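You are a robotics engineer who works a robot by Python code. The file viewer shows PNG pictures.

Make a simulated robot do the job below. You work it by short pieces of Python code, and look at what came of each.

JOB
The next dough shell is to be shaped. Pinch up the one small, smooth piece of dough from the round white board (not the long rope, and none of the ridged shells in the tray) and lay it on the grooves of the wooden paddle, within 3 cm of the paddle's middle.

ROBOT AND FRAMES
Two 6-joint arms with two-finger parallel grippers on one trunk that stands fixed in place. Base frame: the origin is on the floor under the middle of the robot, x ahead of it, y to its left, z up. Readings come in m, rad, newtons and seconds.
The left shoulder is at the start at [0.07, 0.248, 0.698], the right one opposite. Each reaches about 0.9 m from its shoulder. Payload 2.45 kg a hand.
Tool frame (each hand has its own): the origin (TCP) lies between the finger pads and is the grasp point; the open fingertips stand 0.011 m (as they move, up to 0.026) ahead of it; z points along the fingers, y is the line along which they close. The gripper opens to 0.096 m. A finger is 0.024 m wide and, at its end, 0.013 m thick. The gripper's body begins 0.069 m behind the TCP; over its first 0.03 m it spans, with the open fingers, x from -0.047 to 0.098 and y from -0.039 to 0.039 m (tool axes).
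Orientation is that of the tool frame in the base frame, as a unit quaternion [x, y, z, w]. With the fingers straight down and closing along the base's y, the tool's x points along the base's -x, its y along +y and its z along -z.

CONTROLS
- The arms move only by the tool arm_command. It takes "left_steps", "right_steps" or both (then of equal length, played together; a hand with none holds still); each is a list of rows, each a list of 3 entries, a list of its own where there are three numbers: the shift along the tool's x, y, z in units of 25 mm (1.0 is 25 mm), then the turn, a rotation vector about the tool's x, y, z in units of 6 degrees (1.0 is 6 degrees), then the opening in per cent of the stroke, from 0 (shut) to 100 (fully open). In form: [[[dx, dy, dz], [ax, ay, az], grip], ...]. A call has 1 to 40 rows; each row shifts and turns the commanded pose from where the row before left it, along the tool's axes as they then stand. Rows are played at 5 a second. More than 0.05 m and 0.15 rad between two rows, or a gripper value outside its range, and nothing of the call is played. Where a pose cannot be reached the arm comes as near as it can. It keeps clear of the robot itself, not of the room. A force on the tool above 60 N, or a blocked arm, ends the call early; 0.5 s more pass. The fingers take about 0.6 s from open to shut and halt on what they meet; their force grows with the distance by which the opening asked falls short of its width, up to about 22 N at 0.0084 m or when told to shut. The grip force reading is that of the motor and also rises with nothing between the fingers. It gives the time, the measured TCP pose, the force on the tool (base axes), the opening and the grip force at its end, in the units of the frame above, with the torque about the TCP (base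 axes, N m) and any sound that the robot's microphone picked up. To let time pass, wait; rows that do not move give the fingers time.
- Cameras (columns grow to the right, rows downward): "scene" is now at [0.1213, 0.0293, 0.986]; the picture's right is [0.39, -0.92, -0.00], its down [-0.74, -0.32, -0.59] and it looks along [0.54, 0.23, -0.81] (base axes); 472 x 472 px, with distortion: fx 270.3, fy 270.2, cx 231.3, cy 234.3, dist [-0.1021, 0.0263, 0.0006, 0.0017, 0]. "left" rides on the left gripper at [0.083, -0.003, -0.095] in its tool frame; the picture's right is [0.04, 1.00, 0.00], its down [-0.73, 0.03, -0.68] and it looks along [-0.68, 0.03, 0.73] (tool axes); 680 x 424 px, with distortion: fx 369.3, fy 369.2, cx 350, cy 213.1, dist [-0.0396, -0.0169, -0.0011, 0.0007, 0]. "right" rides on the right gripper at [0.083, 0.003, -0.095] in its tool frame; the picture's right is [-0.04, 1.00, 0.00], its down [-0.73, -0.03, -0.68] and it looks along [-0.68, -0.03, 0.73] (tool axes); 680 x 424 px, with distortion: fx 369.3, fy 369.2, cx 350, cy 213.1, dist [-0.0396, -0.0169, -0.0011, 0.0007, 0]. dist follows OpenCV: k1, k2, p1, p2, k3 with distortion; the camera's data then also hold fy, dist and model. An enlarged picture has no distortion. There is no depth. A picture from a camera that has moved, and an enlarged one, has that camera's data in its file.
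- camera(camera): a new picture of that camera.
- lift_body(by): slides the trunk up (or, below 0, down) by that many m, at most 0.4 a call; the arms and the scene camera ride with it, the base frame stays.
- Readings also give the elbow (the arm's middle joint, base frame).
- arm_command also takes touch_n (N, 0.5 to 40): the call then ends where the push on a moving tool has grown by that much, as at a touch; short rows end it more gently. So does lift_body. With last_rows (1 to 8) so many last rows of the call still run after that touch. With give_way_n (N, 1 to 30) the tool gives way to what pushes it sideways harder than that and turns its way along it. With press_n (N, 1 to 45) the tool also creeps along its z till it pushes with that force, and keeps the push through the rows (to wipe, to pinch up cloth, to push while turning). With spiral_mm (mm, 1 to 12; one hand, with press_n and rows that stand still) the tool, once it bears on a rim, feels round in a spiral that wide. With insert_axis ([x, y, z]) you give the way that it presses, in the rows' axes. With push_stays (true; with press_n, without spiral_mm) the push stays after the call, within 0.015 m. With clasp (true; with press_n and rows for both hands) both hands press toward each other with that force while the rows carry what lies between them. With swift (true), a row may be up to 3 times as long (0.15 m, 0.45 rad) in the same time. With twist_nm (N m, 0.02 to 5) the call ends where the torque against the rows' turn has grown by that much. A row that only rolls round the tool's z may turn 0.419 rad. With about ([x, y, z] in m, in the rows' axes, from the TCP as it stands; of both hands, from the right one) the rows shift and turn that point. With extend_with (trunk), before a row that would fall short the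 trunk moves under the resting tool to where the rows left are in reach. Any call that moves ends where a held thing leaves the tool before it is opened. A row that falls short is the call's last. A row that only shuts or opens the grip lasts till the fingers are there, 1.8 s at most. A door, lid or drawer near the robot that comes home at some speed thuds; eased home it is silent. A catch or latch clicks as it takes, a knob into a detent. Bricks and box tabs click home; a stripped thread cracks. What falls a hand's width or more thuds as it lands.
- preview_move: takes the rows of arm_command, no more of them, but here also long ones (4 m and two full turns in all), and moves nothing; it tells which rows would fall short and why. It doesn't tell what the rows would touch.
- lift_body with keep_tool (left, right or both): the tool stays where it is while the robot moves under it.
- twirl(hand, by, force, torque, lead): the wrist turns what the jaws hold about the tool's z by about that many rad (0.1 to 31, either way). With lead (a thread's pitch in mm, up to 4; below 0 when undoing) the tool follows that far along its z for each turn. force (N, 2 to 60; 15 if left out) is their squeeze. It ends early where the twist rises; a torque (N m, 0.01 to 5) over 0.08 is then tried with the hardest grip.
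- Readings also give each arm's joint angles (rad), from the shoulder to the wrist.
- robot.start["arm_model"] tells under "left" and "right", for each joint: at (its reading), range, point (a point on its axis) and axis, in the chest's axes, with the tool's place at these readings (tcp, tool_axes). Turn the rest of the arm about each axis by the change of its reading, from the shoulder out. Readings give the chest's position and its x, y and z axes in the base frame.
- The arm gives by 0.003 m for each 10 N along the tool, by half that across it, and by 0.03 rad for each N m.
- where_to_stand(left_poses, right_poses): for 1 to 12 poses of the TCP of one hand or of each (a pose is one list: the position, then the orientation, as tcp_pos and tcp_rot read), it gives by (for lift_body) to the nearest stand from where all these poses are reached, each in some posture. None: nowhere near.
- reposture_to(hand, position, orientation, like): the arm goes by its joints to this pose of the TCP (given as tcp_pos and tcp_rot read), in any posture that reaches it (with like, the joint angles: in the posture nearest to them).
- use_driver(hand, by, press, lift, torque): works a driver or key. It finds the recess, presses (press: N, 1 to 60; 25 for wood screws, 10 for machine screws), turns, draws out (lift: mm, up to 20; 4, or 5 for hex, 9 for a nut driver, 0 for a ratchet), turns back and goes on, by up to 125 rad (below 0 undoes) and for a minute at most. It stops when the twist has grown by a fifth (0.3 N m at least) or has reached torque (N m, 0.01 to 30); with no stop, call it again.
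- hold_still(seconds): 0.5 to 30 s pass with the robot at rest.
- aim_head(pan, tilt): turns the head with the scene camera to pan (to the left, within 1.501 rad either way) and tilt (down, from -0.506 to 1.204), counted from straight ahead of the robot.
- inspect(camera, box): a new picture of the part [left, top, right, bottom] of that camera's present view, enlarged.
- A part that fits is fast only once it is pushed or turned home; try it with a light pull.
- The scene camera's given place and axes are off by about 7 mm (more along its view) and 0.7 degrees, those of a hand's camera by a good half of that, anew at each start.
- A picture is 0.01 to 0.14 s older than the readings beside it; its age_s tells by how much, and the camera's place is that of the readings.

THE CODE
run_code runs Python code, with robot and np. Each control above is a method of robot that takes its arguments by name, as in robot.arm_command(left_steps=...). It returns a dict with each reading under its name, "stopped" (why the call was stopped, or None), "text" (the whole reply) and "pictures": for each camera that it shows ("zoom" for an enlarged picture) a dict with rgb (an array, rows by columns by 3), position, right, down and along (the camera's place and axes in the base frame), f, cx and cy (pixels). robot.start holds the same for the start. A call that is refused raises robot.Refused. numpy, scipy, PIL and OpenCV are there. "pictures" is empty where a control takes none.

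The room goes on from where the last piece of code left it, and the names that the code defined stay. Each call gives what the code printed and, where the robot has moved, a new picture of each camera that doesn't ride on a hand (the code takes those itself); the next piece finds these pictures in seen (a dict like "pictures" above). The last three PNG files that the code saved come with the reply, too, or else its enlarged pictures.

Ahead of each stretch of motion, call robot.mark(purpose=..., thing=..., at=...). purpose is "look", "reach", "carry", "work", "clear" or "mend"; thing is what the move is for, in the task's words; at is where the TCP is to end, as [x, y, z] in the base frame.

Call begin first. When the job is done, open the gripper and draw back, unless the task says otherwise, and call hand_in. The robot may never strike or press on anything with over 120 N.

Request:
begin()

```text
The code runs in /workdir/runs/start0.
time: 0.0
left_tcp_pos: [0.3556, 0.4158, 0.2896]
left_tcp_rot: [0.0, 1.0, 0.001, 0.0]
left_contact_force: [0.0, -0.4, -0.1]
left_moment: [0.01, -0.01, -0.04]
left_opening: 0.0962
left_grip_force: 0.1
left_joint angles: [2.032, 0.791, 0.0, 2.133, 0.976, 0.391, -1.674]
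left_elbow: [0.3183, 0.515, 0.7889]
right_tcp_pos: [0.6693, 0.0233, 0.2899]
right_tcp_rot: [0.0, 1.0, 0.001, 0.0]
right_contact_force: [0.0, -0.1, -0.4]
right_moment: [-0.04, -0.02, 0.0]
right_opening: 0.096
right_grip_force: 0.1
right_joint angles: [1.384, -0.41, 0.0, 0.283, -0.084, -1.117, 0.442]
right_elbow: [0.4027, -0.0974, 0.6038]
trunk travel left (down, up): [-0.182, 0.658]
chest position: [-0.0001, -0.0, 0.6996]
chest axes: [[1.0, 0.0, 0.0004], [0.0, 1.0, 0.0013], [-0.0004, -0.0013, 1.0]]
head pan, tilt: [0.405, 0.942]
at 0 s; pictures: scene
```

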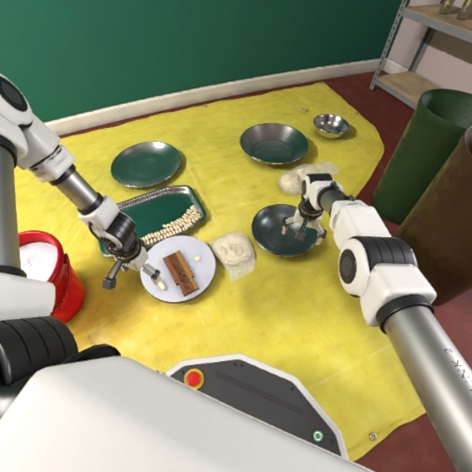

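```python
from PIL import Image
s=robot.start
print(s.keys())
print({k:v for k,v in s['pictures']['scene'].items() if k!='rgb'})
r=robot.inspect(camera='scene',box=[125,220,235,330])
z=r['pictures']['zoom']; print({k:v for k,v in z.items() if k!='rgb'}, z['rgb'].shape)
Image.fromarray(z['rgb']).save('z0.png')
l=robot.camera(camera='left')['pictures']['left']; Image.fromarray(l['rgb']).save('l0.png')
print({k:v for k,v in l.items() if k!='rgb'})
rr=robot.camera(camera='right')['pictures']['right']; Image.fromarray(rr['rgb']).save('r0.png')
```

```text
dict_keys(['stopped', 'text', 'time', 'left_tcp_pos', 'left_tcp_rot', 'left_contact_force', 'left_moment', 'left_opening', 'left_grip_force', 'left_joint angles', 'left_elbow', 'right_tcp_pos', 'right_tcp_rot', 'right_contact_force', 'right_moment', 'right_opening', 'right_grip_force', 'right_joint angles', 'right_elbow', 'trunk travel left (down, up)', 'chest position', 'chest axes', 'head pan, tilt', 'pictures', 'arm_model'])
{'position': array([0.1213, 0.0293, 0.986 ]), 'right': array([ 0.3932, -0.9194, -0.0011]), 'down': array([-0.7433, -0.3172, -0.589 ]), 'along': array([ 0.5412,  0.2324, -0.8081]), 'f': 270.3, 'cx': 231.3, 'cy': 234.3, 'fy': 270.2, 'dist': array([-0.1021,  0.0263,  0.0006,  0.0017,  0.    ]), 'model': 'radial', 'age_s': 0.037}
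{'position': array([0.1213, 0.0293, 0.986 ]), 'right': array([ 0.3932, -0.9194, -0.0011]), 'down': array([-0.7433, -0.3172, -0.589 ]), 'along': array([ 0.5412,  0.2324, -0.8081]), 'f': 1126.2, 'cx': 456.5, 'cy': 61.0, 'age_s': 0.037} (472, 472, 3)
{'position': array([0.2747, 0.412 , 0.3846]), 'right': array([-0.0388,  0.9992,  0.001 ]), 'down': array([0.7333, 0.0278, 0.6793]), 'along': array([ 0.6788,  0.0271, -0.7338]), 'f': 369.3, 'cx': 350.0, 'cy': 213.1, 'fy': 369.2, 'dist': array([-0.0396, -0.0169, -0.0011,  0.0007,  0.    ]), 'model': 'radial', 'age_s': 0.019}
at 0 s; pictures: z0.png, l0.png, r0.png
```

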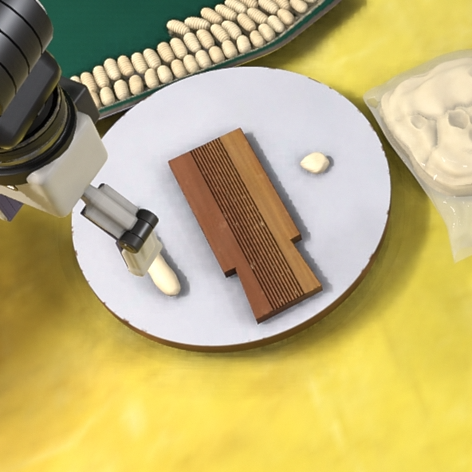

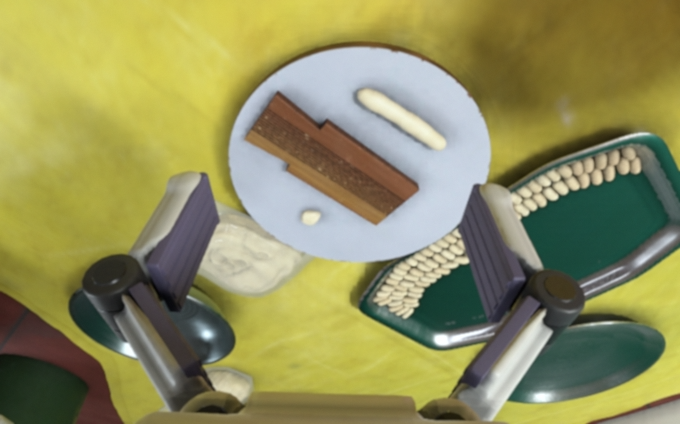

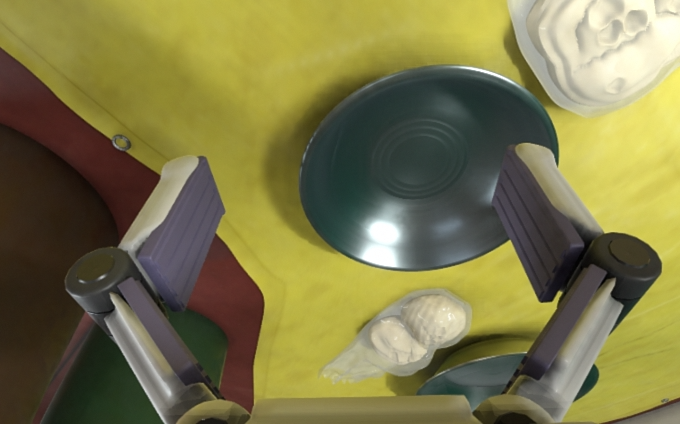

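```python
import cv2
def sv(p,n,k=1):
    im=Image.fromarray(p['rgb'])
    if k!=1: im=im.resize((int(im.width*k),int(im.height*k)),Image.BICUBIC)
    im.save(n)
def meta(p): return {k:v for k,v in p.items() if k!='rgb'}
S1=robot.inspect(camera='scene',box=[150,235,229,314])['pictures']['zoom']
L1=robot.inspect(camera='left',box=[230,70,450,250])['pictures']['zoom']
print(meta(S1),S1['rgb'].shape);print(meta(L1),L1['rgb'].shape)
sv(S1,'S1.png',2);sv(L1,'L1.png',2)
```

```text
{'position': array([0.1213, 0.0293, 0.986 ]), 'right': array([ 0.3932, -0.9194, -0.0011]), 'down': array([-0.7433, -0.3172, -0.589 ]), 'along': array([ 0.5412,  0.2324, -0.8081]), 'f': 1582.5, 'cx': 485.6, 'cy': -4.1, 'age_s': 0.037} (472, 472, 3)
{'position': array([0.2747, 0.412 , 0.3846]), 'right': array([-0.0388,  0.9992,  0.001 ]), 'down': array([0.7333, 0.0278, 0.6793]), 'along': array([ 0.6788,  0.0271, -0.7338]), 'f': 860.1, 'cx': 363.9, 'cy': 336.7, 'age_s': 0.019} (423, 680, 3)
at 0 s; pictures: S1.png, L1.png
```

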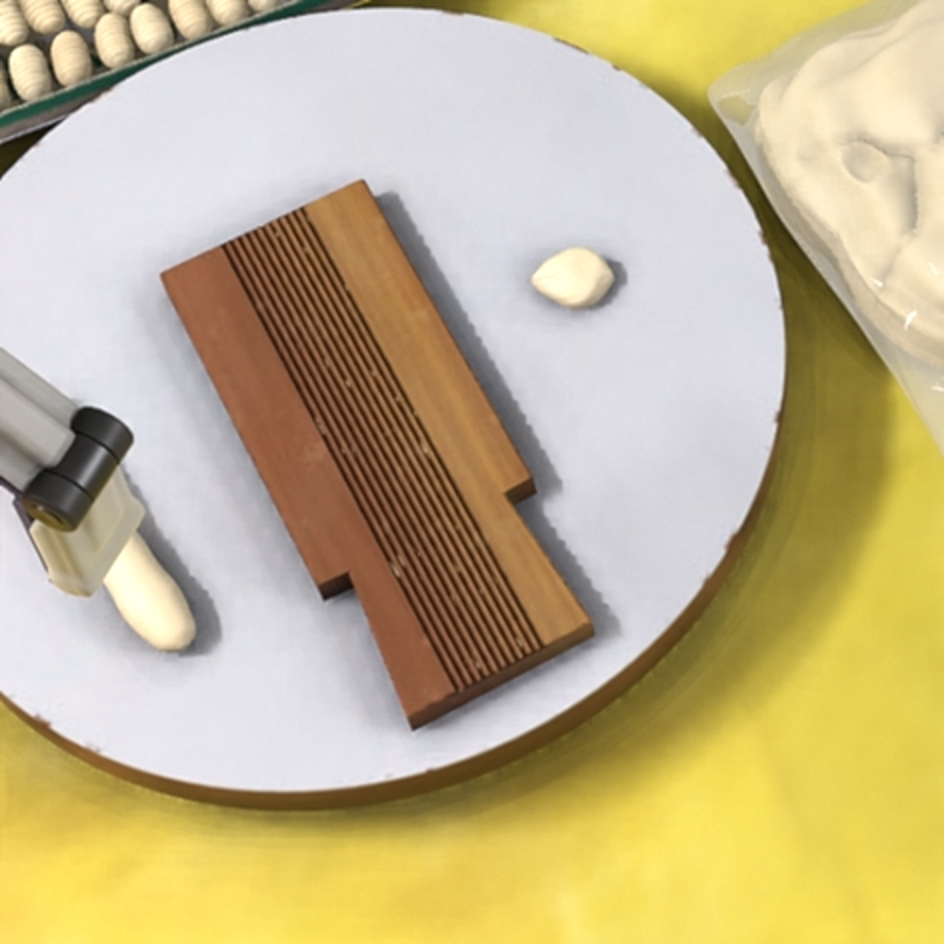

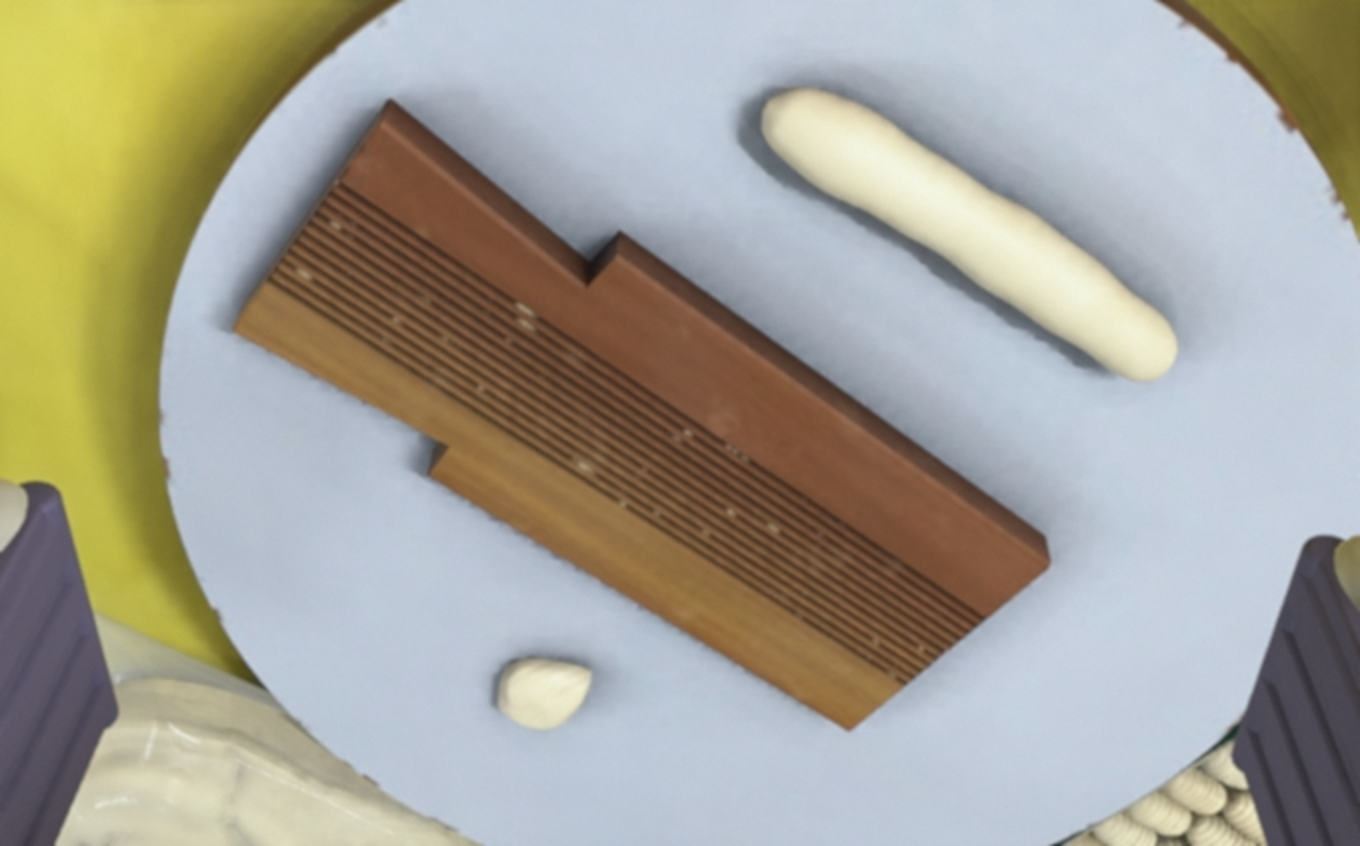

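```python
def ray(p,u,v,k=1):
    u=(u+.5)/k-.5; v=(v+.5)/k-.5
    if 'dist' in p:
        K=np.array([[p['f'],0,p['cx']],[0,p['fy'],p['cy']],[0,0,1]])
        x,y=cv2.undistortPoints(np.array([[[u,v]]],float),K,np.array(p['dist']))[0,0]
    else: x=(u-p['cx'])/p['f']; y=(v-p['cy'])/p['f']
    d=p['along']+x*p['right']+y*p['down']
    return np.array(p['position']),d/np.linalg.norm(d)
def tri(*rays):
    A=np.zeros((3,3));b=np.zeros(3)
    for o,d in rays:
        M=np.eye(3)-np.outer(d,d);A+=M;b+=M@o
    X=np.linalg.solve(A,b)
    return X,[np.linalg.norm(np.cross(X-o,d)) for o,d in rays]
def onz(r,z): o,d=r; return o+d*(z-o[2])/d[2]
pts={'piece':((573,277),(543,692)),
'farL':((161,274),(1049,565)),'farR':((363,180),(849,730)),
'nearL':((409,716),(388,121)),'nearR':((594,623),(234,328)),
'shL':((318,586),(619,251)),'shR':((533,480),(430,475)),
'notchL':((350,572),(588,286)),'notchR':((505,493),(448,445))}
P={}
for k,(a,b) in pts.items():
    X,e=tri(ray(S1,*a,2),ray(L1,*b,2));P[k]=X;print(k,X.round(4),np.round(e,4))
```

```text
piece [0.5802 0.3749 0.0603] [0.0024 0.0024]
farL [0.5153 0.4924 0.0836] [0.0019 0.0019]
farR [0.5789 0.4536 0.0736] [0.0017 0.0017]
nearL [0.4233 0.3495 0.0585] [0.0054 0.0054]
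nearR [0.4732 0.3113 0.0578] [0.0047 0.0047]
shL [0.4467 0.3951 0.0665] [0.0046 0.0046]
shR [0.5075 0.3513 0.0632] [0.0043 0.0043]
notchL [0.4552 0.3885 0.0661] [0.0047 0.0047]
notchR [0.4987 0.3565 0.0646] [0.0037 0.0037]
at 0 s; pictures: none, as the robot has not moved
```

```python
for z in (0.04,0.065):
  print(z)
  for k,(a,b) in pts.items():
    print(k,onz(ray(S1,*a,2),z).round(4),onz(ray(L1,*b,2),z).round(4))
print(robot.start['text'])
print(robot.start['arm_model']['left'])
```

```text
0.04
piece [0.5881 0.3806 0.04  ] [0.6022 0.374  0.04  ]
farL [0.5329 0.5128 0.04  ] [0.5521 0.5059 0.04  ]
farR [0.5944 0.4675 0.04  ] [0.6137 0.4595 0.04  ]
nearL [0.4237 0.3538 0.04  ] [0.4378 0.347  0.04  ]
nearR [0.4752 0.3144 0.04  ] [0.4894 0.3069 0.04  ]
shL [0.4515 0.403  0.04  ] [0.4663 0.3955 0.04  ]
shR [0.513  0.3566 0.04  ] [0.5295 0.3486 0.04  ]
notchL [0.4599 0.3959 0.04  ] [0.4754 0.3884 0.04  ]
notchR [0.5051 0.3629 0.04  ] [0.5203 0.3537 0.04  ]
0.065
piece [0.5757 0.3713 0.065 ] [0.5784 0.3767 0.065 ]
farL [0.5221 0.5    0.065 ] [0.532  0.4991 0.065 ]
farR [0.5819 0.4559 0.065 ] [0.5891 0.4561 0.065 ]
nearL [0.4157 0.3452 0.065 ] [0.426  0.3518 0.065 ]
nearR [0.4658 0.3069 0.065 ] [0.4738 0.3145 0.065 ]
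shL [0.4428 0.3931 0.065 ] [0.4524 0.3967 0.065 ]
shR [0.5027 0.348  0.065 ] [0.511  0.3532 0.065 ]
notchL [0.451  0.3862 0.065 ] [0.4608 0.3901 0.065 ]
notchR [0.495  0.3541 0.065 ] [0.5025 0.3579 0.065 ]
time: 0.0
left_tcp_pos: [0.3556, 0.4158, 0.2896]
left_tcp_rot: [0.0, 1.0, 0.001, 0.0]
left_contact_force: [0.0, -0.4, -0.1]
left_moment: [0.01, -0.01, -0.04]
left_opening: 0.0962
left_grip_force: 0.1
left_joint angles: [2.032, 0.791, 0.0, 2.133, 0.976, 0.391, -1.674]
left_elbow: [0.3183, 0.515, 0.7889]
right_tcp_pos: [0.6693, 0.0233, 0.2899]
right_tcp_rot: [0.0, 1.0, 0.001, 0.0]
right_contact_force: [0.0, -0.1, -0.4]
right_moment: [-0.04, -0.02, 0.0]
right_opening: 0.096
right_grip_force: 0.1
right_joint angles: [1.384, -0.41, 0.0, 0.283, -0.084, -1.117, 0.442]
right_elbow: [0.4027, -0.0974, 0.6038]
trunk travel left (down, up): [-0.182, 0.658]
chest position: [-0.0001, -0.0, 0.6996]
chest axes: [[1.0, 0.0, 0.0004], [0.0, 1.0, 0.0013], [-0.0004, -0.0013, 1.0]]
head pan, tilt: [0.405, 0.942]
{'at': [2.03104, 0.79029, 0.0, 2.13349, 0.97581, 0.39078, -1.67447], 'range': [[-1.15192, 2.96706], [-0.40143, 2.56563], [0.0, 0.0], [0.03491, 2.51327], [-2.86234, 2.86234], [-2.00713, 2.00713], [-3.00197, 3.00197]], 'point': [[0.0702, 0.1769, -0.0019], [0.0702, 0.2492, -0.002], [0.1413, 0.3293, 0.0331], [0.321, 0.5163, 0.0873], [0.3487, 0.497, -0.0114], [0.357, 0.4166, -0.207], [0.357, 0.4165, -0.262]], 'axis': [[0.0, -1.0, 0.0013], [-0.4439, 0.0012, 0.8961], [0.0, 0.0, 0.0], [-0.6367, 0.7032, -0.3163], [-0.0391, 0.3802, 0.9241], [0.9946, 0.1034, -0.0004], [0.0003, 0.0016, 1.0]], 'slides': [False, False, False, False, False, False, False], 'tcp': [0.3569, 0.4163, -0.4136], 'tool_axes': [[-1.0, 0.0, 0.0003], [0.0, 1.0, -0.0016], [-0.0003, -0.0016, -1.0]]}
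at 0 s; pictures: none, as the robot has not moved
```

```python
L2=robot.inspect(camera='left',box=[254,181,367,251])['pictures']['zoom']
S2=robot.inspect(camera='scene',box=[178,238,218,278])['pictures']['zoom']
print(meta(L2),meta(S2))
sv(L2,'L2.png',2);sv(S2,'S2.png',2)
```

```text
{'position': array([0.2747, 0.412 , 0.3846]), 'right': array([-0.0388,  0.9992,  0.001 ]), 'down': array([0.7333, 0.0278, 0.6793]), 'along': array([ 0.6788,  0.0271, -0.7338]), 'f': 2215.1, 'cx': 578.1, 'cy': 193.7, 'age_s': 0.019} {'position': array([0.1213, 0.0293, 0.986 ]), 'right': array([ 0.3932, -0.9194, -0.0011]), 'down': array([-0.7433, -0.3172, -0.589 ]), 'along': array([ 0.5412,  0.2324, -0.8081]), 'f': 3157.9, 'cx': 627.5, 'cy': -42.7, 'age_s': 0.037}
at 0 s; pictures: L2.png, S2.png
```

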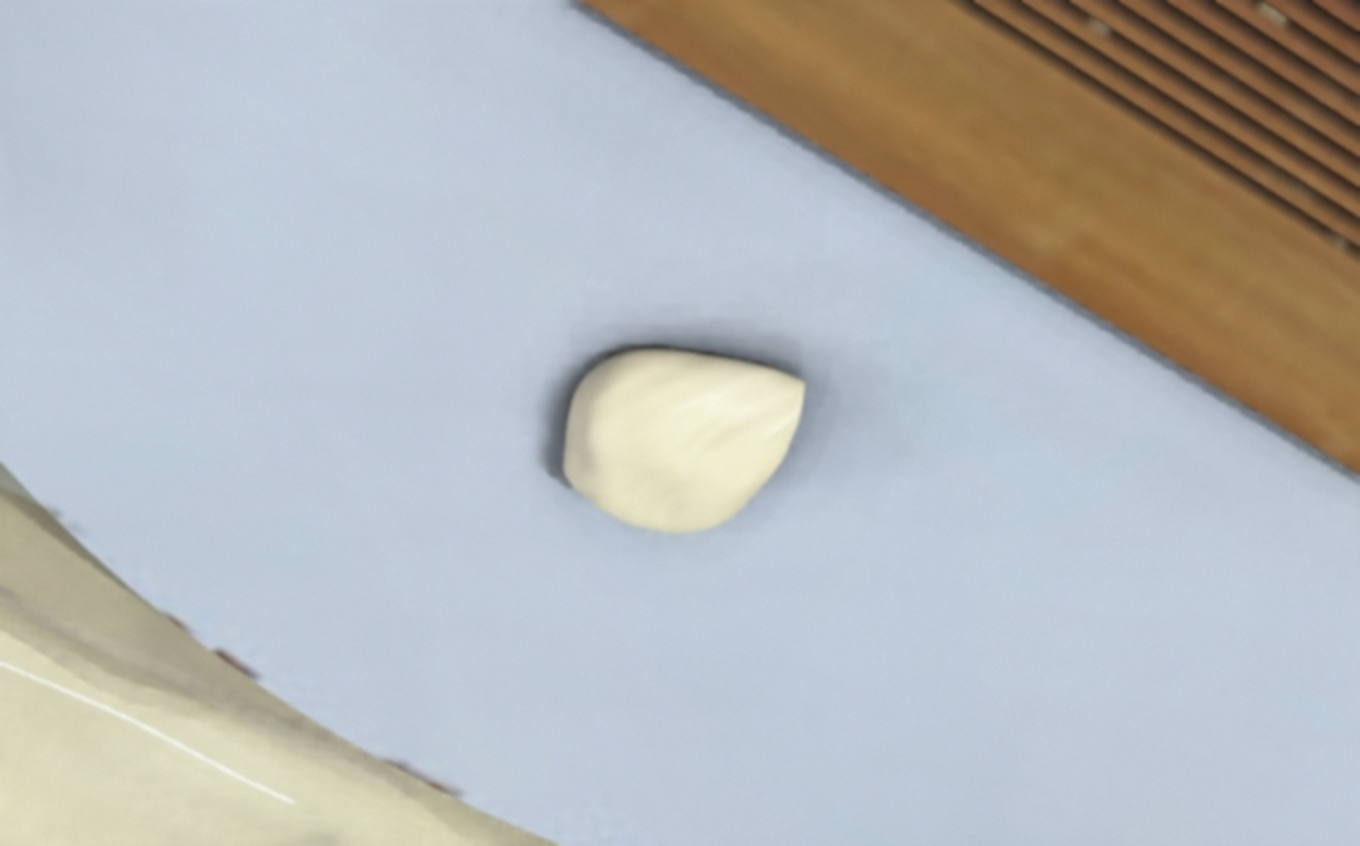

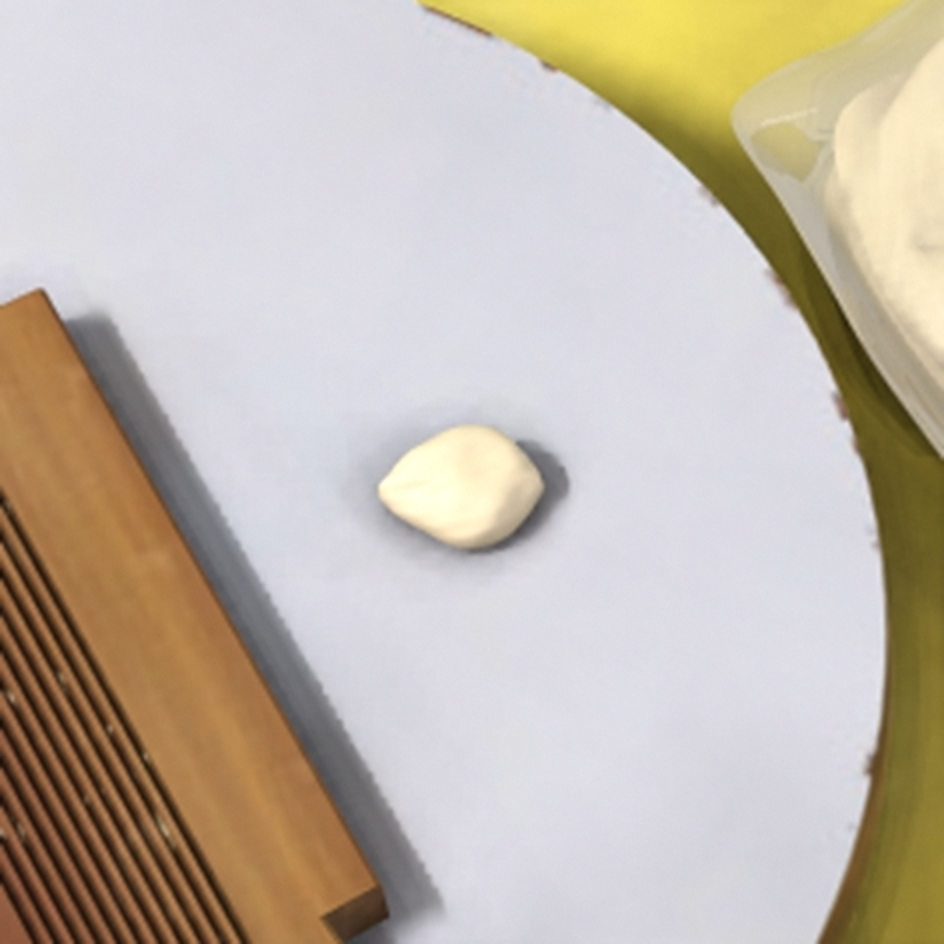

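```python
from scipy.spatial.transform import Rotation as R, Slerp
z=0.06
a=onz(ray(L2,805,383,2),z);b=onz(ray(L2,565,475,2),z)
c=onz(ray(S2,379,490,2),z);d=onz(ray(S2,544,487,2),z)
for u,v in((a,b),(c,d)):
    print(u,v,np.linalg.norm(u-v),np.degrees(np.arctan2(*(u-v)[[1,0]])))
print(np.linalg.norm(onz(ray(S2,468,424,2),z)-onz(ray(S2,472,549,2),z)))
def Rdown(yaw_deg):  # yaw of tool y, counted from base +y
    return R.from_euler('z',yaw_deg,degrees=True)*R.from_quat([0,1,0,0])
def rows_from(p0,R0,poses):
    rows=[];p=np.array(p0,float);Rc=R0
    for q,Rq,g in poses:
        d=Rc.inv().apply(np.array(q)-p)/0.025
        w=(Rc.inv()*Rq).as_rotvec()/np.radians(6)
        rows.append([d.tolist(),w.tolist(),float(g)]);p=np.array(q,float);Rc=Rq
    return rows
def sm(t): return t*t*(3-2*t)
def line(p0,R0,g0,p1,R1,g1,n):
    sl=Slerp([0,1],R.concatenate([R0,R1]));out=[]
    for i in range(1,n+1):
        s=0.5*sm(i/n)+0.5*i/n
        out.append((np.array(p0)+(np.array(p1)-p0)*s,sl(s),g0+(g1-g0)*s))
    return out
p0=np.array(s['left_tcp_pos']);R0=R.from_quat(s['left_tcp_rot'])
for yaw in(-62,):
    poses=line(p0,R0,100,[0.578,0.375,0.15],Rdown(yaw),45,12)+line([0.578,0.375,0.15],Rdown(yaw),45,[0.578,0.375,0.07],Rdown(yaw),45,4)+line([0.578,0.375,0.07],Rdown(yaw),45,[0.505,0.405,0.09],Rdown(yaw),45,4)
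    print(robot.preview_move(left_steps=rows_from(p0,R0,poses))['text'])
```

```text
[0.57563357 0.38891125 0.06      ] [0.589309   0.36433688 0.06      ] 0.02812324599608234 119.09557858347573
[0.57160885 0.38518537 0.06      ] [0.58316352 0.35962781 0.06      ] 0.028048167480516147 114.32791675881053
0.02483141120692375
left hand would fall short: row 7, 8, 9, 10, 11, 12, 15, 17, 18, 19, 20 (row 7: joint 6 at its end (1 is at the shoulder); short by 0.027 m and 0.105 rad; another posture of the arm reaches the last pose; with extend_with the robot looks for a place from which the rows are in reach)
at 0 s; pictures: scene
```

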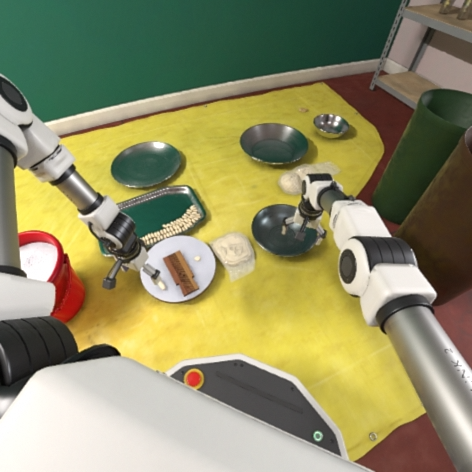

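```python
from scipy.optimize import least_squares
am=s['arm_model']['left']
def fk(q,chest=np.array([0,0,0.6996])):
    T=np.eye(4)
    for i in range(7):
        ax=np.array(am['axis'][i]);
        if np.linalg.norm(ax)<.5: continue
        Rm=R.from_rotvec(ax/np.linalg.norm(ax)*(q[i]-am['at'][i])).as_matrix();pt=np.array(am['point'][i])
        M=np.eye(4);M[:3,:3]=Rm;M[:3,3]=pt-Rm@pt;T=T@M
    p=T[:3,:3]@np.array(am['tcp'])+T[:3,3]+chest
    return p,R.from_matrix(T[:3,:3]@np.array(am['tool_axes']).T)
idx=[0,1,3,4,5,6]
def ik(p,Rt,q0,dz=0):
    def f(x):
        q=np.zeros(7);q[idx]=x;pp,Rr=fk(q,np.array([0,0,0.6996+dz]))
        return np.r_[pp-p,0.2*(Rr*Rt.inv()).as_rotvec()]
    r=least_squares(f,np.array(q0)[idx]);q=np.zeros(7);q[idx]=r.x
    return q,np.linalg.norm(r.fun)
q0=np.array(s['left_joint angles'])
for dz in(0,-0.08,-0.15):
  for yaw in(-62,-30,0,30,118):
    q=q0
    poses=line(p0,R0,100,[0.578,0.375,0.15],Rdown(yaw),45,12)+line([0.578,0.375,0.15],Rdown(yaw),45,[0.578,0.375,0.07],Rdown(yaw),45,4)+line([0.578,0.375,0.07],Rdown(yaw),45,[0.505,0.405,0.09],Rdown(yaw),45,4)
    Q=[]
    for p,Rt,g in poses:
        q,e=ik(p,Rt,q,dz);Q.append(np.r_[q,e])
    print(dz,yaw,Q[11].round(2),Q[15].round(2),Q[-1].round(2))
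print(robot.where_to_stand(left_poses=[[0.578,0.375,0.07]+Rdown(-62).as_quat().tolist(),[0.505,0.405,0.09]+Rdown(-62).as_quat().tolist()])['text'])
```

```text
0 -62 [ 1.47  0.23  0.    1.06  3.2   0.41 -4.5   0.  ] [ 1.18  0.2   0.    0.65  3.29  0.54 -4.53  0.  ] [ 1.36  0.3   0.    1.15  3.4   0.23 -4.77  0.  ]
0 -30 [ 1.47  0.23  0.    1.06  3.2   0.41 -3.94  0.  ] [ 1.18  0.2   0.    0.65  3.29  0.54 -3.97  0.  ] [ 1.36  0.3   0.    1.15  3.4   0.23 -4.21  0.  ]
0 0 [ 1.47  0.23  0.    1.06  3.2   0.41 -3.42  0.  ] [ 1.18  0.2   0.    0.65  3.29  0.54 -3.45  0.  ] [ 1.36  0.3   0.    1.15  3.4   0.23 -3.69  0.  ]
0 30 [ 1.47  0.23  0.    1.06  3.2   0.41 -2.9   0.  ] [ 1.18  0.2   0.    0.65  3.29  0.54 -2.92  0.  ] [ 1.36  0.3   0.    1.15  3.4   0.23 -3.17  0.  ]
0 118 [ 1.47  0.23  0.    1.06  3.2   0.41 -1.36  0.  ] [ 1.18  0.2   0.    0.65  3.29  0.54 -1.39  0.  ] [ 1.36  0.3   0.    1.15  3.41  0.23 -1.63  0.  ]
-0.08 -62 [ 1.7   0.26  0.    1.31  3.05  0.39 -4.4   0.  ] [ 1.47  0.23  0.    1.06  3.2   0.41 -4.5   0.  ] [ 1.6   0.35  0.    1.42  3.07  0.18 -4.51  0.  ]
-0.08 -30 [ 1.7   0.26  0.    1.31  3.05  0.39 -3.84  0.  ] [ 1.47  0.23  0.    1.06  3.2   0.41 -3.94  0.  ] [ 1.6   0.35  0.    1.42  3.07  0.18 -3.95  0.  ]
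-0.08 0 [ 1.7   0.26  0.    1.31  3.05  0.39 -3.32  0.  ] [ 1.47  0.23  0.    1.06  3.2   0.41 -3.42  0.  ] [ 1.6   0.35  0.    1.42  3.07  0.18 -3.43  0.  ]
-0.08 30 [ 1.7   0.26  0.    1.31  3.05  0.39 -2.79  0.  ] [ 1.47  0.23  0.    1.06  3.2   0.41 -2.9   0.  ] [ 1.6   0.35  0.    1.42  3.07  0.18 -2.9   0.  ]
-0.08 118 [ 1.7   0.26  0.    1.31  3.05  0.39 -1.26  0.  ] [ 1.47  0.23  0.    1.06  3.2   0.41 -1.36  0.  ] [ 1.6   0.35  0.    1.42  3.07  0.18 -1.37  0.  ]
-0.15 -62 [ 1.88  0.29  0.    1.45  2.93  0.43 -4.3   0.  ] [ 1.67  0.26  0.    1.28  3.07  0.39 -4.41  0.  ] [ 1.8   0.4   0.    1.6   2.68  0.2  -4.17  0.  ]
-0.15 -30 [ 1.88  0.29  0.    1.45  2.93  0.43 -3.75  0.  ] [ 1.67  0.26  0.    1.28  3.07  0.39 -3.86  0.  ] [ 1.8   0.4   0.    1.6   2.68  0.2  -3.61  0.  ]
-0.15 0 [ 1.88  0.29  0.    1.45  2.93  0.43 -3.22  0.  ] [ 1.67  0.26  0.    1.28  3.07  0.39 -3.33  0.  ] [ 1.8   0.4   0.    1.6   2.68  0.2  -3.08  0.  ]
-0.15 30 [ 1.88  0.29  0.    1.45  2.93  0.43 -2.7   0.  ] [ 1.67  0.26  0.    1.28  3.07  0.39 -2.81  0.  ] [ 1.8   0.4   0.    1.6   2.68  0.21 -2.56  0.  ]
-0.15 118 [ 1.88  0.29  0.    1.45  2.93  0.43 -1.16  0.  ] [ 1.67  0.26  0.    1.28  3.07  0.39 -1.27  0.  ] [ 1.8   0.4   0.    1.6   2.68  0.2  -1.02  0.  ]
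by: -0.1
at 0 s; pictures: scene
```

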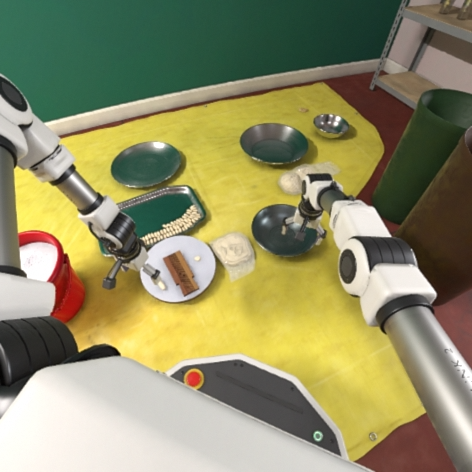

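```python
Rg=Rdown(-63)
for p in([0.578,0.375,0.15],[0.578,0.375,0.11],[0.578,0.375,0.09],[0.578,0.375,0.08],[0.578,0.375,0.07],[0.505,0.405,0.09]):
    print(p,robot.where_to_stand(left_poses=[p+Rg.as_quat().tolist()])['text'], ik(np.array(p),Rg,[1.47,.23,0,1.06,.06,-.41,-1.36])[0].round(2))
qh,e=ik(np.array([0.578,0.375,0.15]),Rg,[1.47,.23,0,1.06,.06,-.41,-1.36])
for t in np.linspace(0,1,9):
    p,Rr=fk(q0+(qh-q0)*t);print(p.round(3),Rr.apply([0,0,1]).round(2),Rr.apply([1,0,0]).round(2))
```

```text
[0.578, 0.375, 0.15] by: -0.1 [ 1.47  0.23  0.    1.06  0.05 -0.41 -1.38]
[0.578, 0.375, 0.11] by: -0.1 [ 1.34  0.21  0.    0.89  0.11 -0.45 -1.41]
[0.578, 0.375, 0.09] by: -0.1 [ 1.26  0.21  0.    0.78  0.13 -0.49 -1.41]
[0.578, 0.375, 0.08] by: -0.1 [ 1.22  0.2   0.    0.72  0.14 -0.51 -1.41]
[0.578, 0.375, 0.07] by: -0.1 [ 1.18  0.2   0.    0.65  0.14 -0.54 -1.41]
[0.505, 0.405, 0.09] by: -0.1 [ 1.36  0.3   0.    1.15  0.26 -0.23 -1.65]
[0.357 0.417 0.286] [ 0. -0. -1.] [-1. -0. -0.]
[0.4   0.433 0.268] [ 0.07  0.01 -1.  ] [-0.99  0.1  -0.07]
[0.439 0.442 0.251] [ 0.12  0.01 -0.99] [-0.97  0.22 -0.12]
[0.474 0.443 0.234] [ 0.15 -0.   -0.99] [-0.93  0.35 -0.14]
[0.505 0.439 0.218] [ 0.15 -0.02 -0.99] [-0.87  0.48 -0.14]
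[0.53  0.428 0.201] [ 0.13 -0.04 -0.99] [-0.79  0.61 -0.13]
[0.55  0.414 0.184] [ 0.1  -0.04 -0.99] [-0.69  0.72 -0.1 ]
[0.566 0.396 0.167] [ 0.05 -0.03 -1.  ] [-0.58  0.82 -0.05]
[0.578 0.375 0.15 ] [ 0. -0. -1.] [-0.45  0.89 -0.  ]
at 0 s; pictures: scene
```

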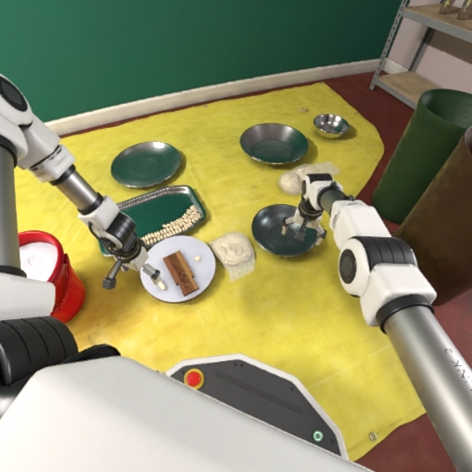

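```python
def jpath(qa,qb,pa,pb,ga,gb,n):
    out=[];ea=np.array(pa)-fk(qa)[0];eb=np.array(pb)-fk(qb)[0]
    for i in range(1,n+1):
        t=0.5*sm(i/n)+0.5*i/n
        p,Rr=fk(qa+(qb-qa)*t);out.append((p+ea*(1-t)+eb*t,Rr,ga+(gb-ga)*t))
    return out
H=np.array([0.578,0.375,0.15])
pA=jpath(q0,qh,p0,H,100,50,14)
poses=pA+line(H,Rg,50,[0.578,0.375,0.07],Rg,45,4)+line([0.578,0.375,0.07],Rg,45,[0.55,0.385,0.12],Rg,45,4)+line([0.55,0.385,0.12],Rg,45,[0.505,0.405,0.09],Rg,45,4)
r=robot.preview_move(left_steps=rows_from(p0,R0,poses));print(r['text'],r.keys())
```

```text
every row is in reach dict_keys(['stopped', 'text', 'every row is in reach', 'pictures'])
at 0 s; pictures: scene
```

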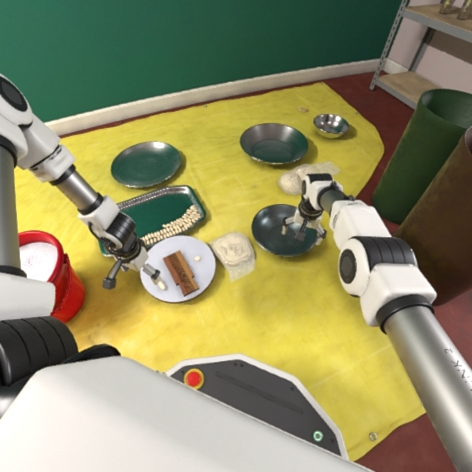

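```python
robot.mark(purpose='reach',thing='small smooth piece of dough',at=H.tolist())
r=robot.arm_command(left_steps=rows_from(p0,R0,pA));print(r['text'])
L3=robot.camera(camera='left')['pictures']['left'];print(meta(L3));sv(L3,'L3.png',2)
```

```text
time: 4.3
left_tcp_pos: [0.5793, 0.3738, 0.1475]
left_tcp_rot: [0.521, 0.853, -0.001, -0.001]
left_contact_force: [0.2, -0.8, 0.6]
left_moment: [-0.01, -0.01, 0.0]
left_opening: 0.0477
left_grip_force: 0.0
left_joint angles: [1.45, 0.227, 0.0, 1.031, 0.065, -0.424, -1.381]
left_elbow: [0.4301, 0.3318, 0.6228]
right_tcp_pos: [0.6691, 0.0229, 0.29]
right_tcp_rot: [0.0, 1.0, 0.001, 0.0]
right_contact_force: [0.2, -0.3, -0.1]
right_moment: [-0.01, 0.03, 0.03]
right_opening: 0.096
right_grip_force: 0.1
right_joint angles: [1.4, -0.41, 0.0, 0.316, -0.077, -1.098, 0.44]
right_elbow: [0.4025, -0.0966, 0.6103]
left joints allow a turn about the tool's z of: [1.571, -4.363]
trunk travel left (down, up): [-0.182, 0.658]
chest position: [0.0003, -0.0001, 0.6996]
chest axes: [[1.0, 0.0, -0.0001], [0.0, 1.0, 0.0016], [0.0001, -0.0016, 1.0]]
head pan, tilt: [0.405, 0.942]
{'position': array([0.5402, 0.4463, 0.2447]), 'right': array([ 0.8704,  0.4925, -0.0028]), 'down': array([ 0.3644, -0.6402,  0.6762]), 'along': array([ 0.3313, -0.5895, -0.7367]), 'f': 369.3, 'cx': 350.0, 'cy': 213.1, 'fy': 369.2, 'dist': array([-0.0396, -0.0169, -0.0011,  0.0007,  0.    ]), 'model': 'radial', 'age_s': 0.018}
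at 4 s; pictures: scene, L3.png
```

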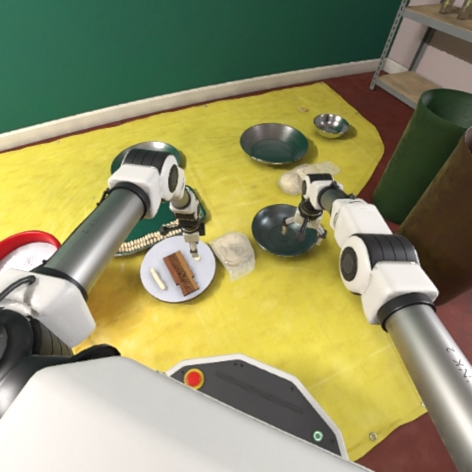

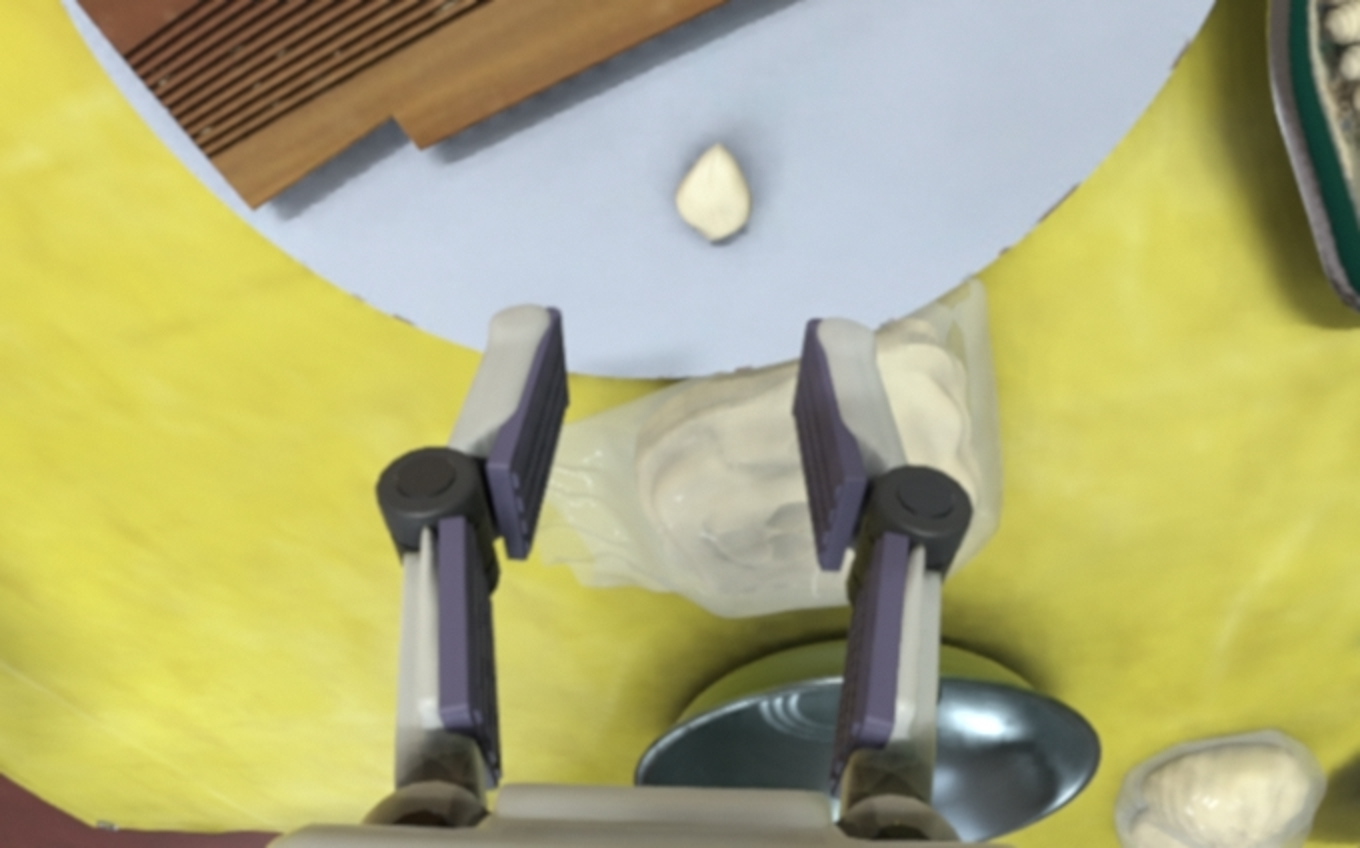

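```python
st3=r
L4=robot.inspect(camera='left',box=[300,60,413,131])['pictures']['zoom'];sv(L4,'L4.png',2)
L5=robot.inspect(camera='left',box=[40,0,280,150])['pictures']['zoom'];sv(L5,'L5.png',2)
S3=robot.inspect(camera='scene',box=[150,225,229,304])['pictures']['zoom'];sv(S3,'S3.png',2)
print(meta(L4),meta(L5),meta(S3))
```

```text
{'position': array([0.5402, 0.4463, 0.2447]), 'right': array([ 0.8704,  0.4925, -0.0028]), 'down': array([ 0.3644, -0.6402,  0.6762]), 'along': array([ 0.3313, -0.5895, -0.7367]), 'f': 2172.5, 'cx': 301.8, 'cy': 907.0, 'age_s': 0.018} {'position': array([0.5402, 0.4463, 0.2447]), 'right': array([ 0.8704,  0.4925, -0.0028]), 'down': array([ 0.3644, -0.6402,  0.6762]), 'along': array([ 0.3313, -0.5895, -0.7367]), 'f': 941.7, 'cx': 855.8, 'cy': 584.5, 'age_s': 0.018} {'position': array([0.1218, 0.0291, 0.9859]), 'right': array([ 0.3932, -0.9195, -0.0015]), 'down': array([-0.7436, -0.317 , -0.5887]), 'along': array([ 0.5408,  0.2326, -0.8083]), 'f': 1586.0, 'cx': 485.6, 'cy': 55.6, 'age_s': 0.036}
at 4 s; pictures: L4.png, L5.png, S3.png
```

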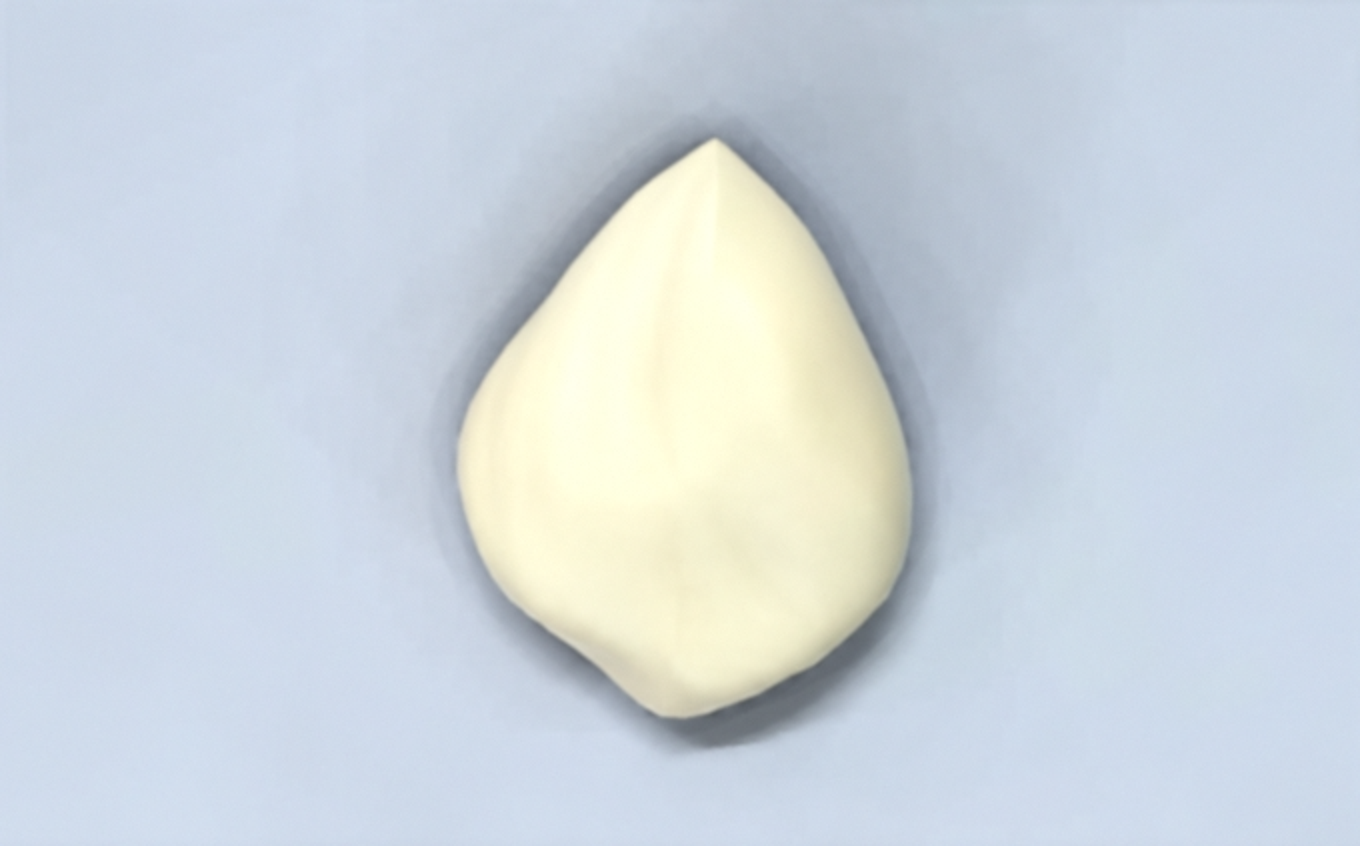

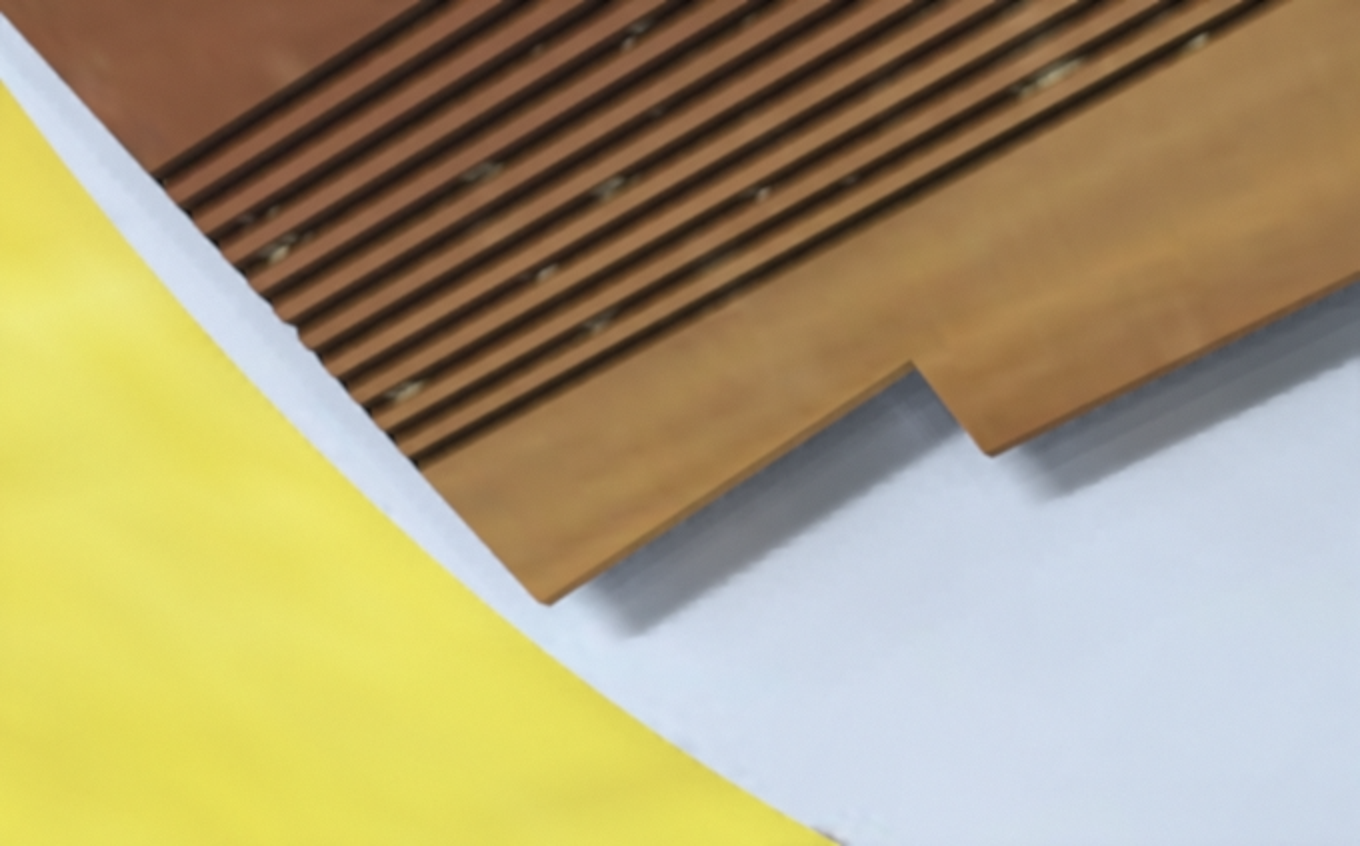

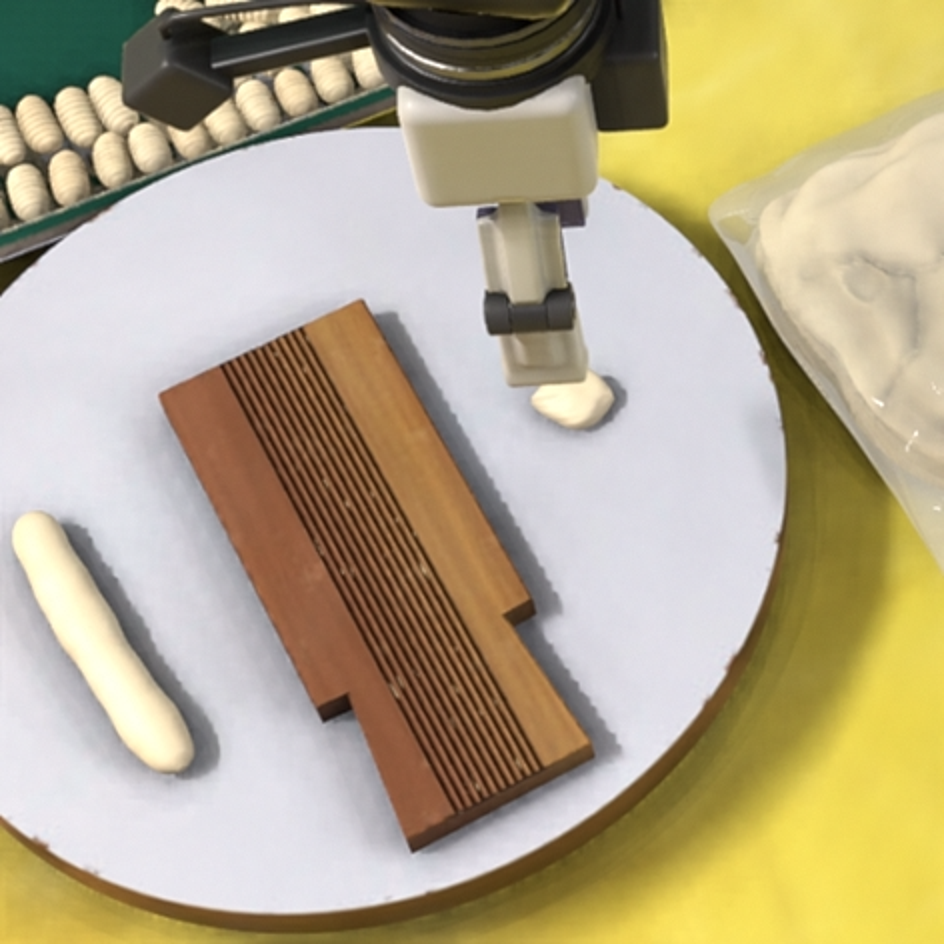

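```python
obs={'tip':[(L2,805,383),(L4,715,139),(S2,379,490)],
'tail':[(L2,565,475),(L4,675,716),(S2,544,487)],
'ctr':[(L2,678,438),(L4,690,450),(S2,466,487)],
'nearR':[(L1,234,328),(L5,546,603),(S1,594,623)],
'shR':[(L1,430,475),(L5,990,455),(S1,533,480)],
'notchR':[(L1,448,445),(L5,912,362),(S1,505,493)],
'gR':[(L1,268,280),(L5,416,464),(S1,542,646)],
'gL':[(L1,338,182),(L5,160,180),(S1,457,689)]}
for k,o in obs.items():
    X,e=tri(*[ray(p,u,v,2) for p,u,v in o[:2]]);X2,e2=tri(*[ray(p,u,v,2) for p,u,v in o])
    print(k,X.round(4),np.round(e,4),X2.round(4),np.round(e2,4))
# fingertips in tool frame
def tool(st): return np.array(st['left_tcp_pos']),R.from_quat(st['left_tcp_rot'])
pt,Rt=tool(st3)
for (u,v),y in(((560,310),-.02385),((569,402),-.02385),((809,321),.02385),((793,412),.02385)):
    o,d=ray(L3,u,v,2);o=Rt.inv().apply(o-pt);d=Rt.inv().apply(d)
    print((o+d*(y-o[1])/d[1]).round(4),(o+d*(0.024-o[2])/d[2]).round(4))
L6=robot.inspect(camera='left',box=[220,130,460,280])['pictures']['zoom'];sv(L6,'L6.png',2)
```

```text
tip [0.5792 0.3867 0.0577] [0.0023 0.0023] [0.5771 0.3868 0.0575] [0.0021 0.0037 0.0038]
tail [0.5909 0.3627 0.0599] [0.0018 0.0018] [0.5892 0.362  0.058 ] [0.0026 0.0033 0.0046]
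ctr [0.5849 0.3744 0.0601] [0.0018 0.0018] [0.5834 0.3738 0.0583] [0.0025 0.0031 0.0042]
nearR [0.4777 0.3113 0.061 ] [0.0021 0.0021] [0.4748 0.3099 0.0577] [0.0041 0.0038 0.0059]
shR [0.5138 0.3508 0.0632] [0.0023 0.0023] [0.511  0.3501 0.0606] [0.0037 0.0043 0.006 ]
notchR [0.5052 0.3557 0.063 ] [0.0021 0.0021] [0.5024 0.3555 0.0612] [0.0031 0.0041 0.0055]
gR [0.465  0.3208 0.0617] [0.0018 0.0018] [0.4615 0.3201 0.059 ] [0.004  0.0041 0.0065]
gL [0.4425 0.3375 0.0608] [0.0022 0.0022] [0.4386 0.3373 0.0584] [0.0041 0.0046 0.0068]
[ 0.0083 -0.0238  0.013 ] [ 0.0009 -0.026   0.024 ]
[-0.0128 -0.0238  0.0125] [-0.0228 -0.0262  0.024 ]
[-0.0032  0.0238  0.0291] [0.0003 0.0228 0.024 ]
[-0.0289  0.0238  0.0299] [-0.0237  0.0226  0.024 ]
at 4 s; pictures: L6.png
```

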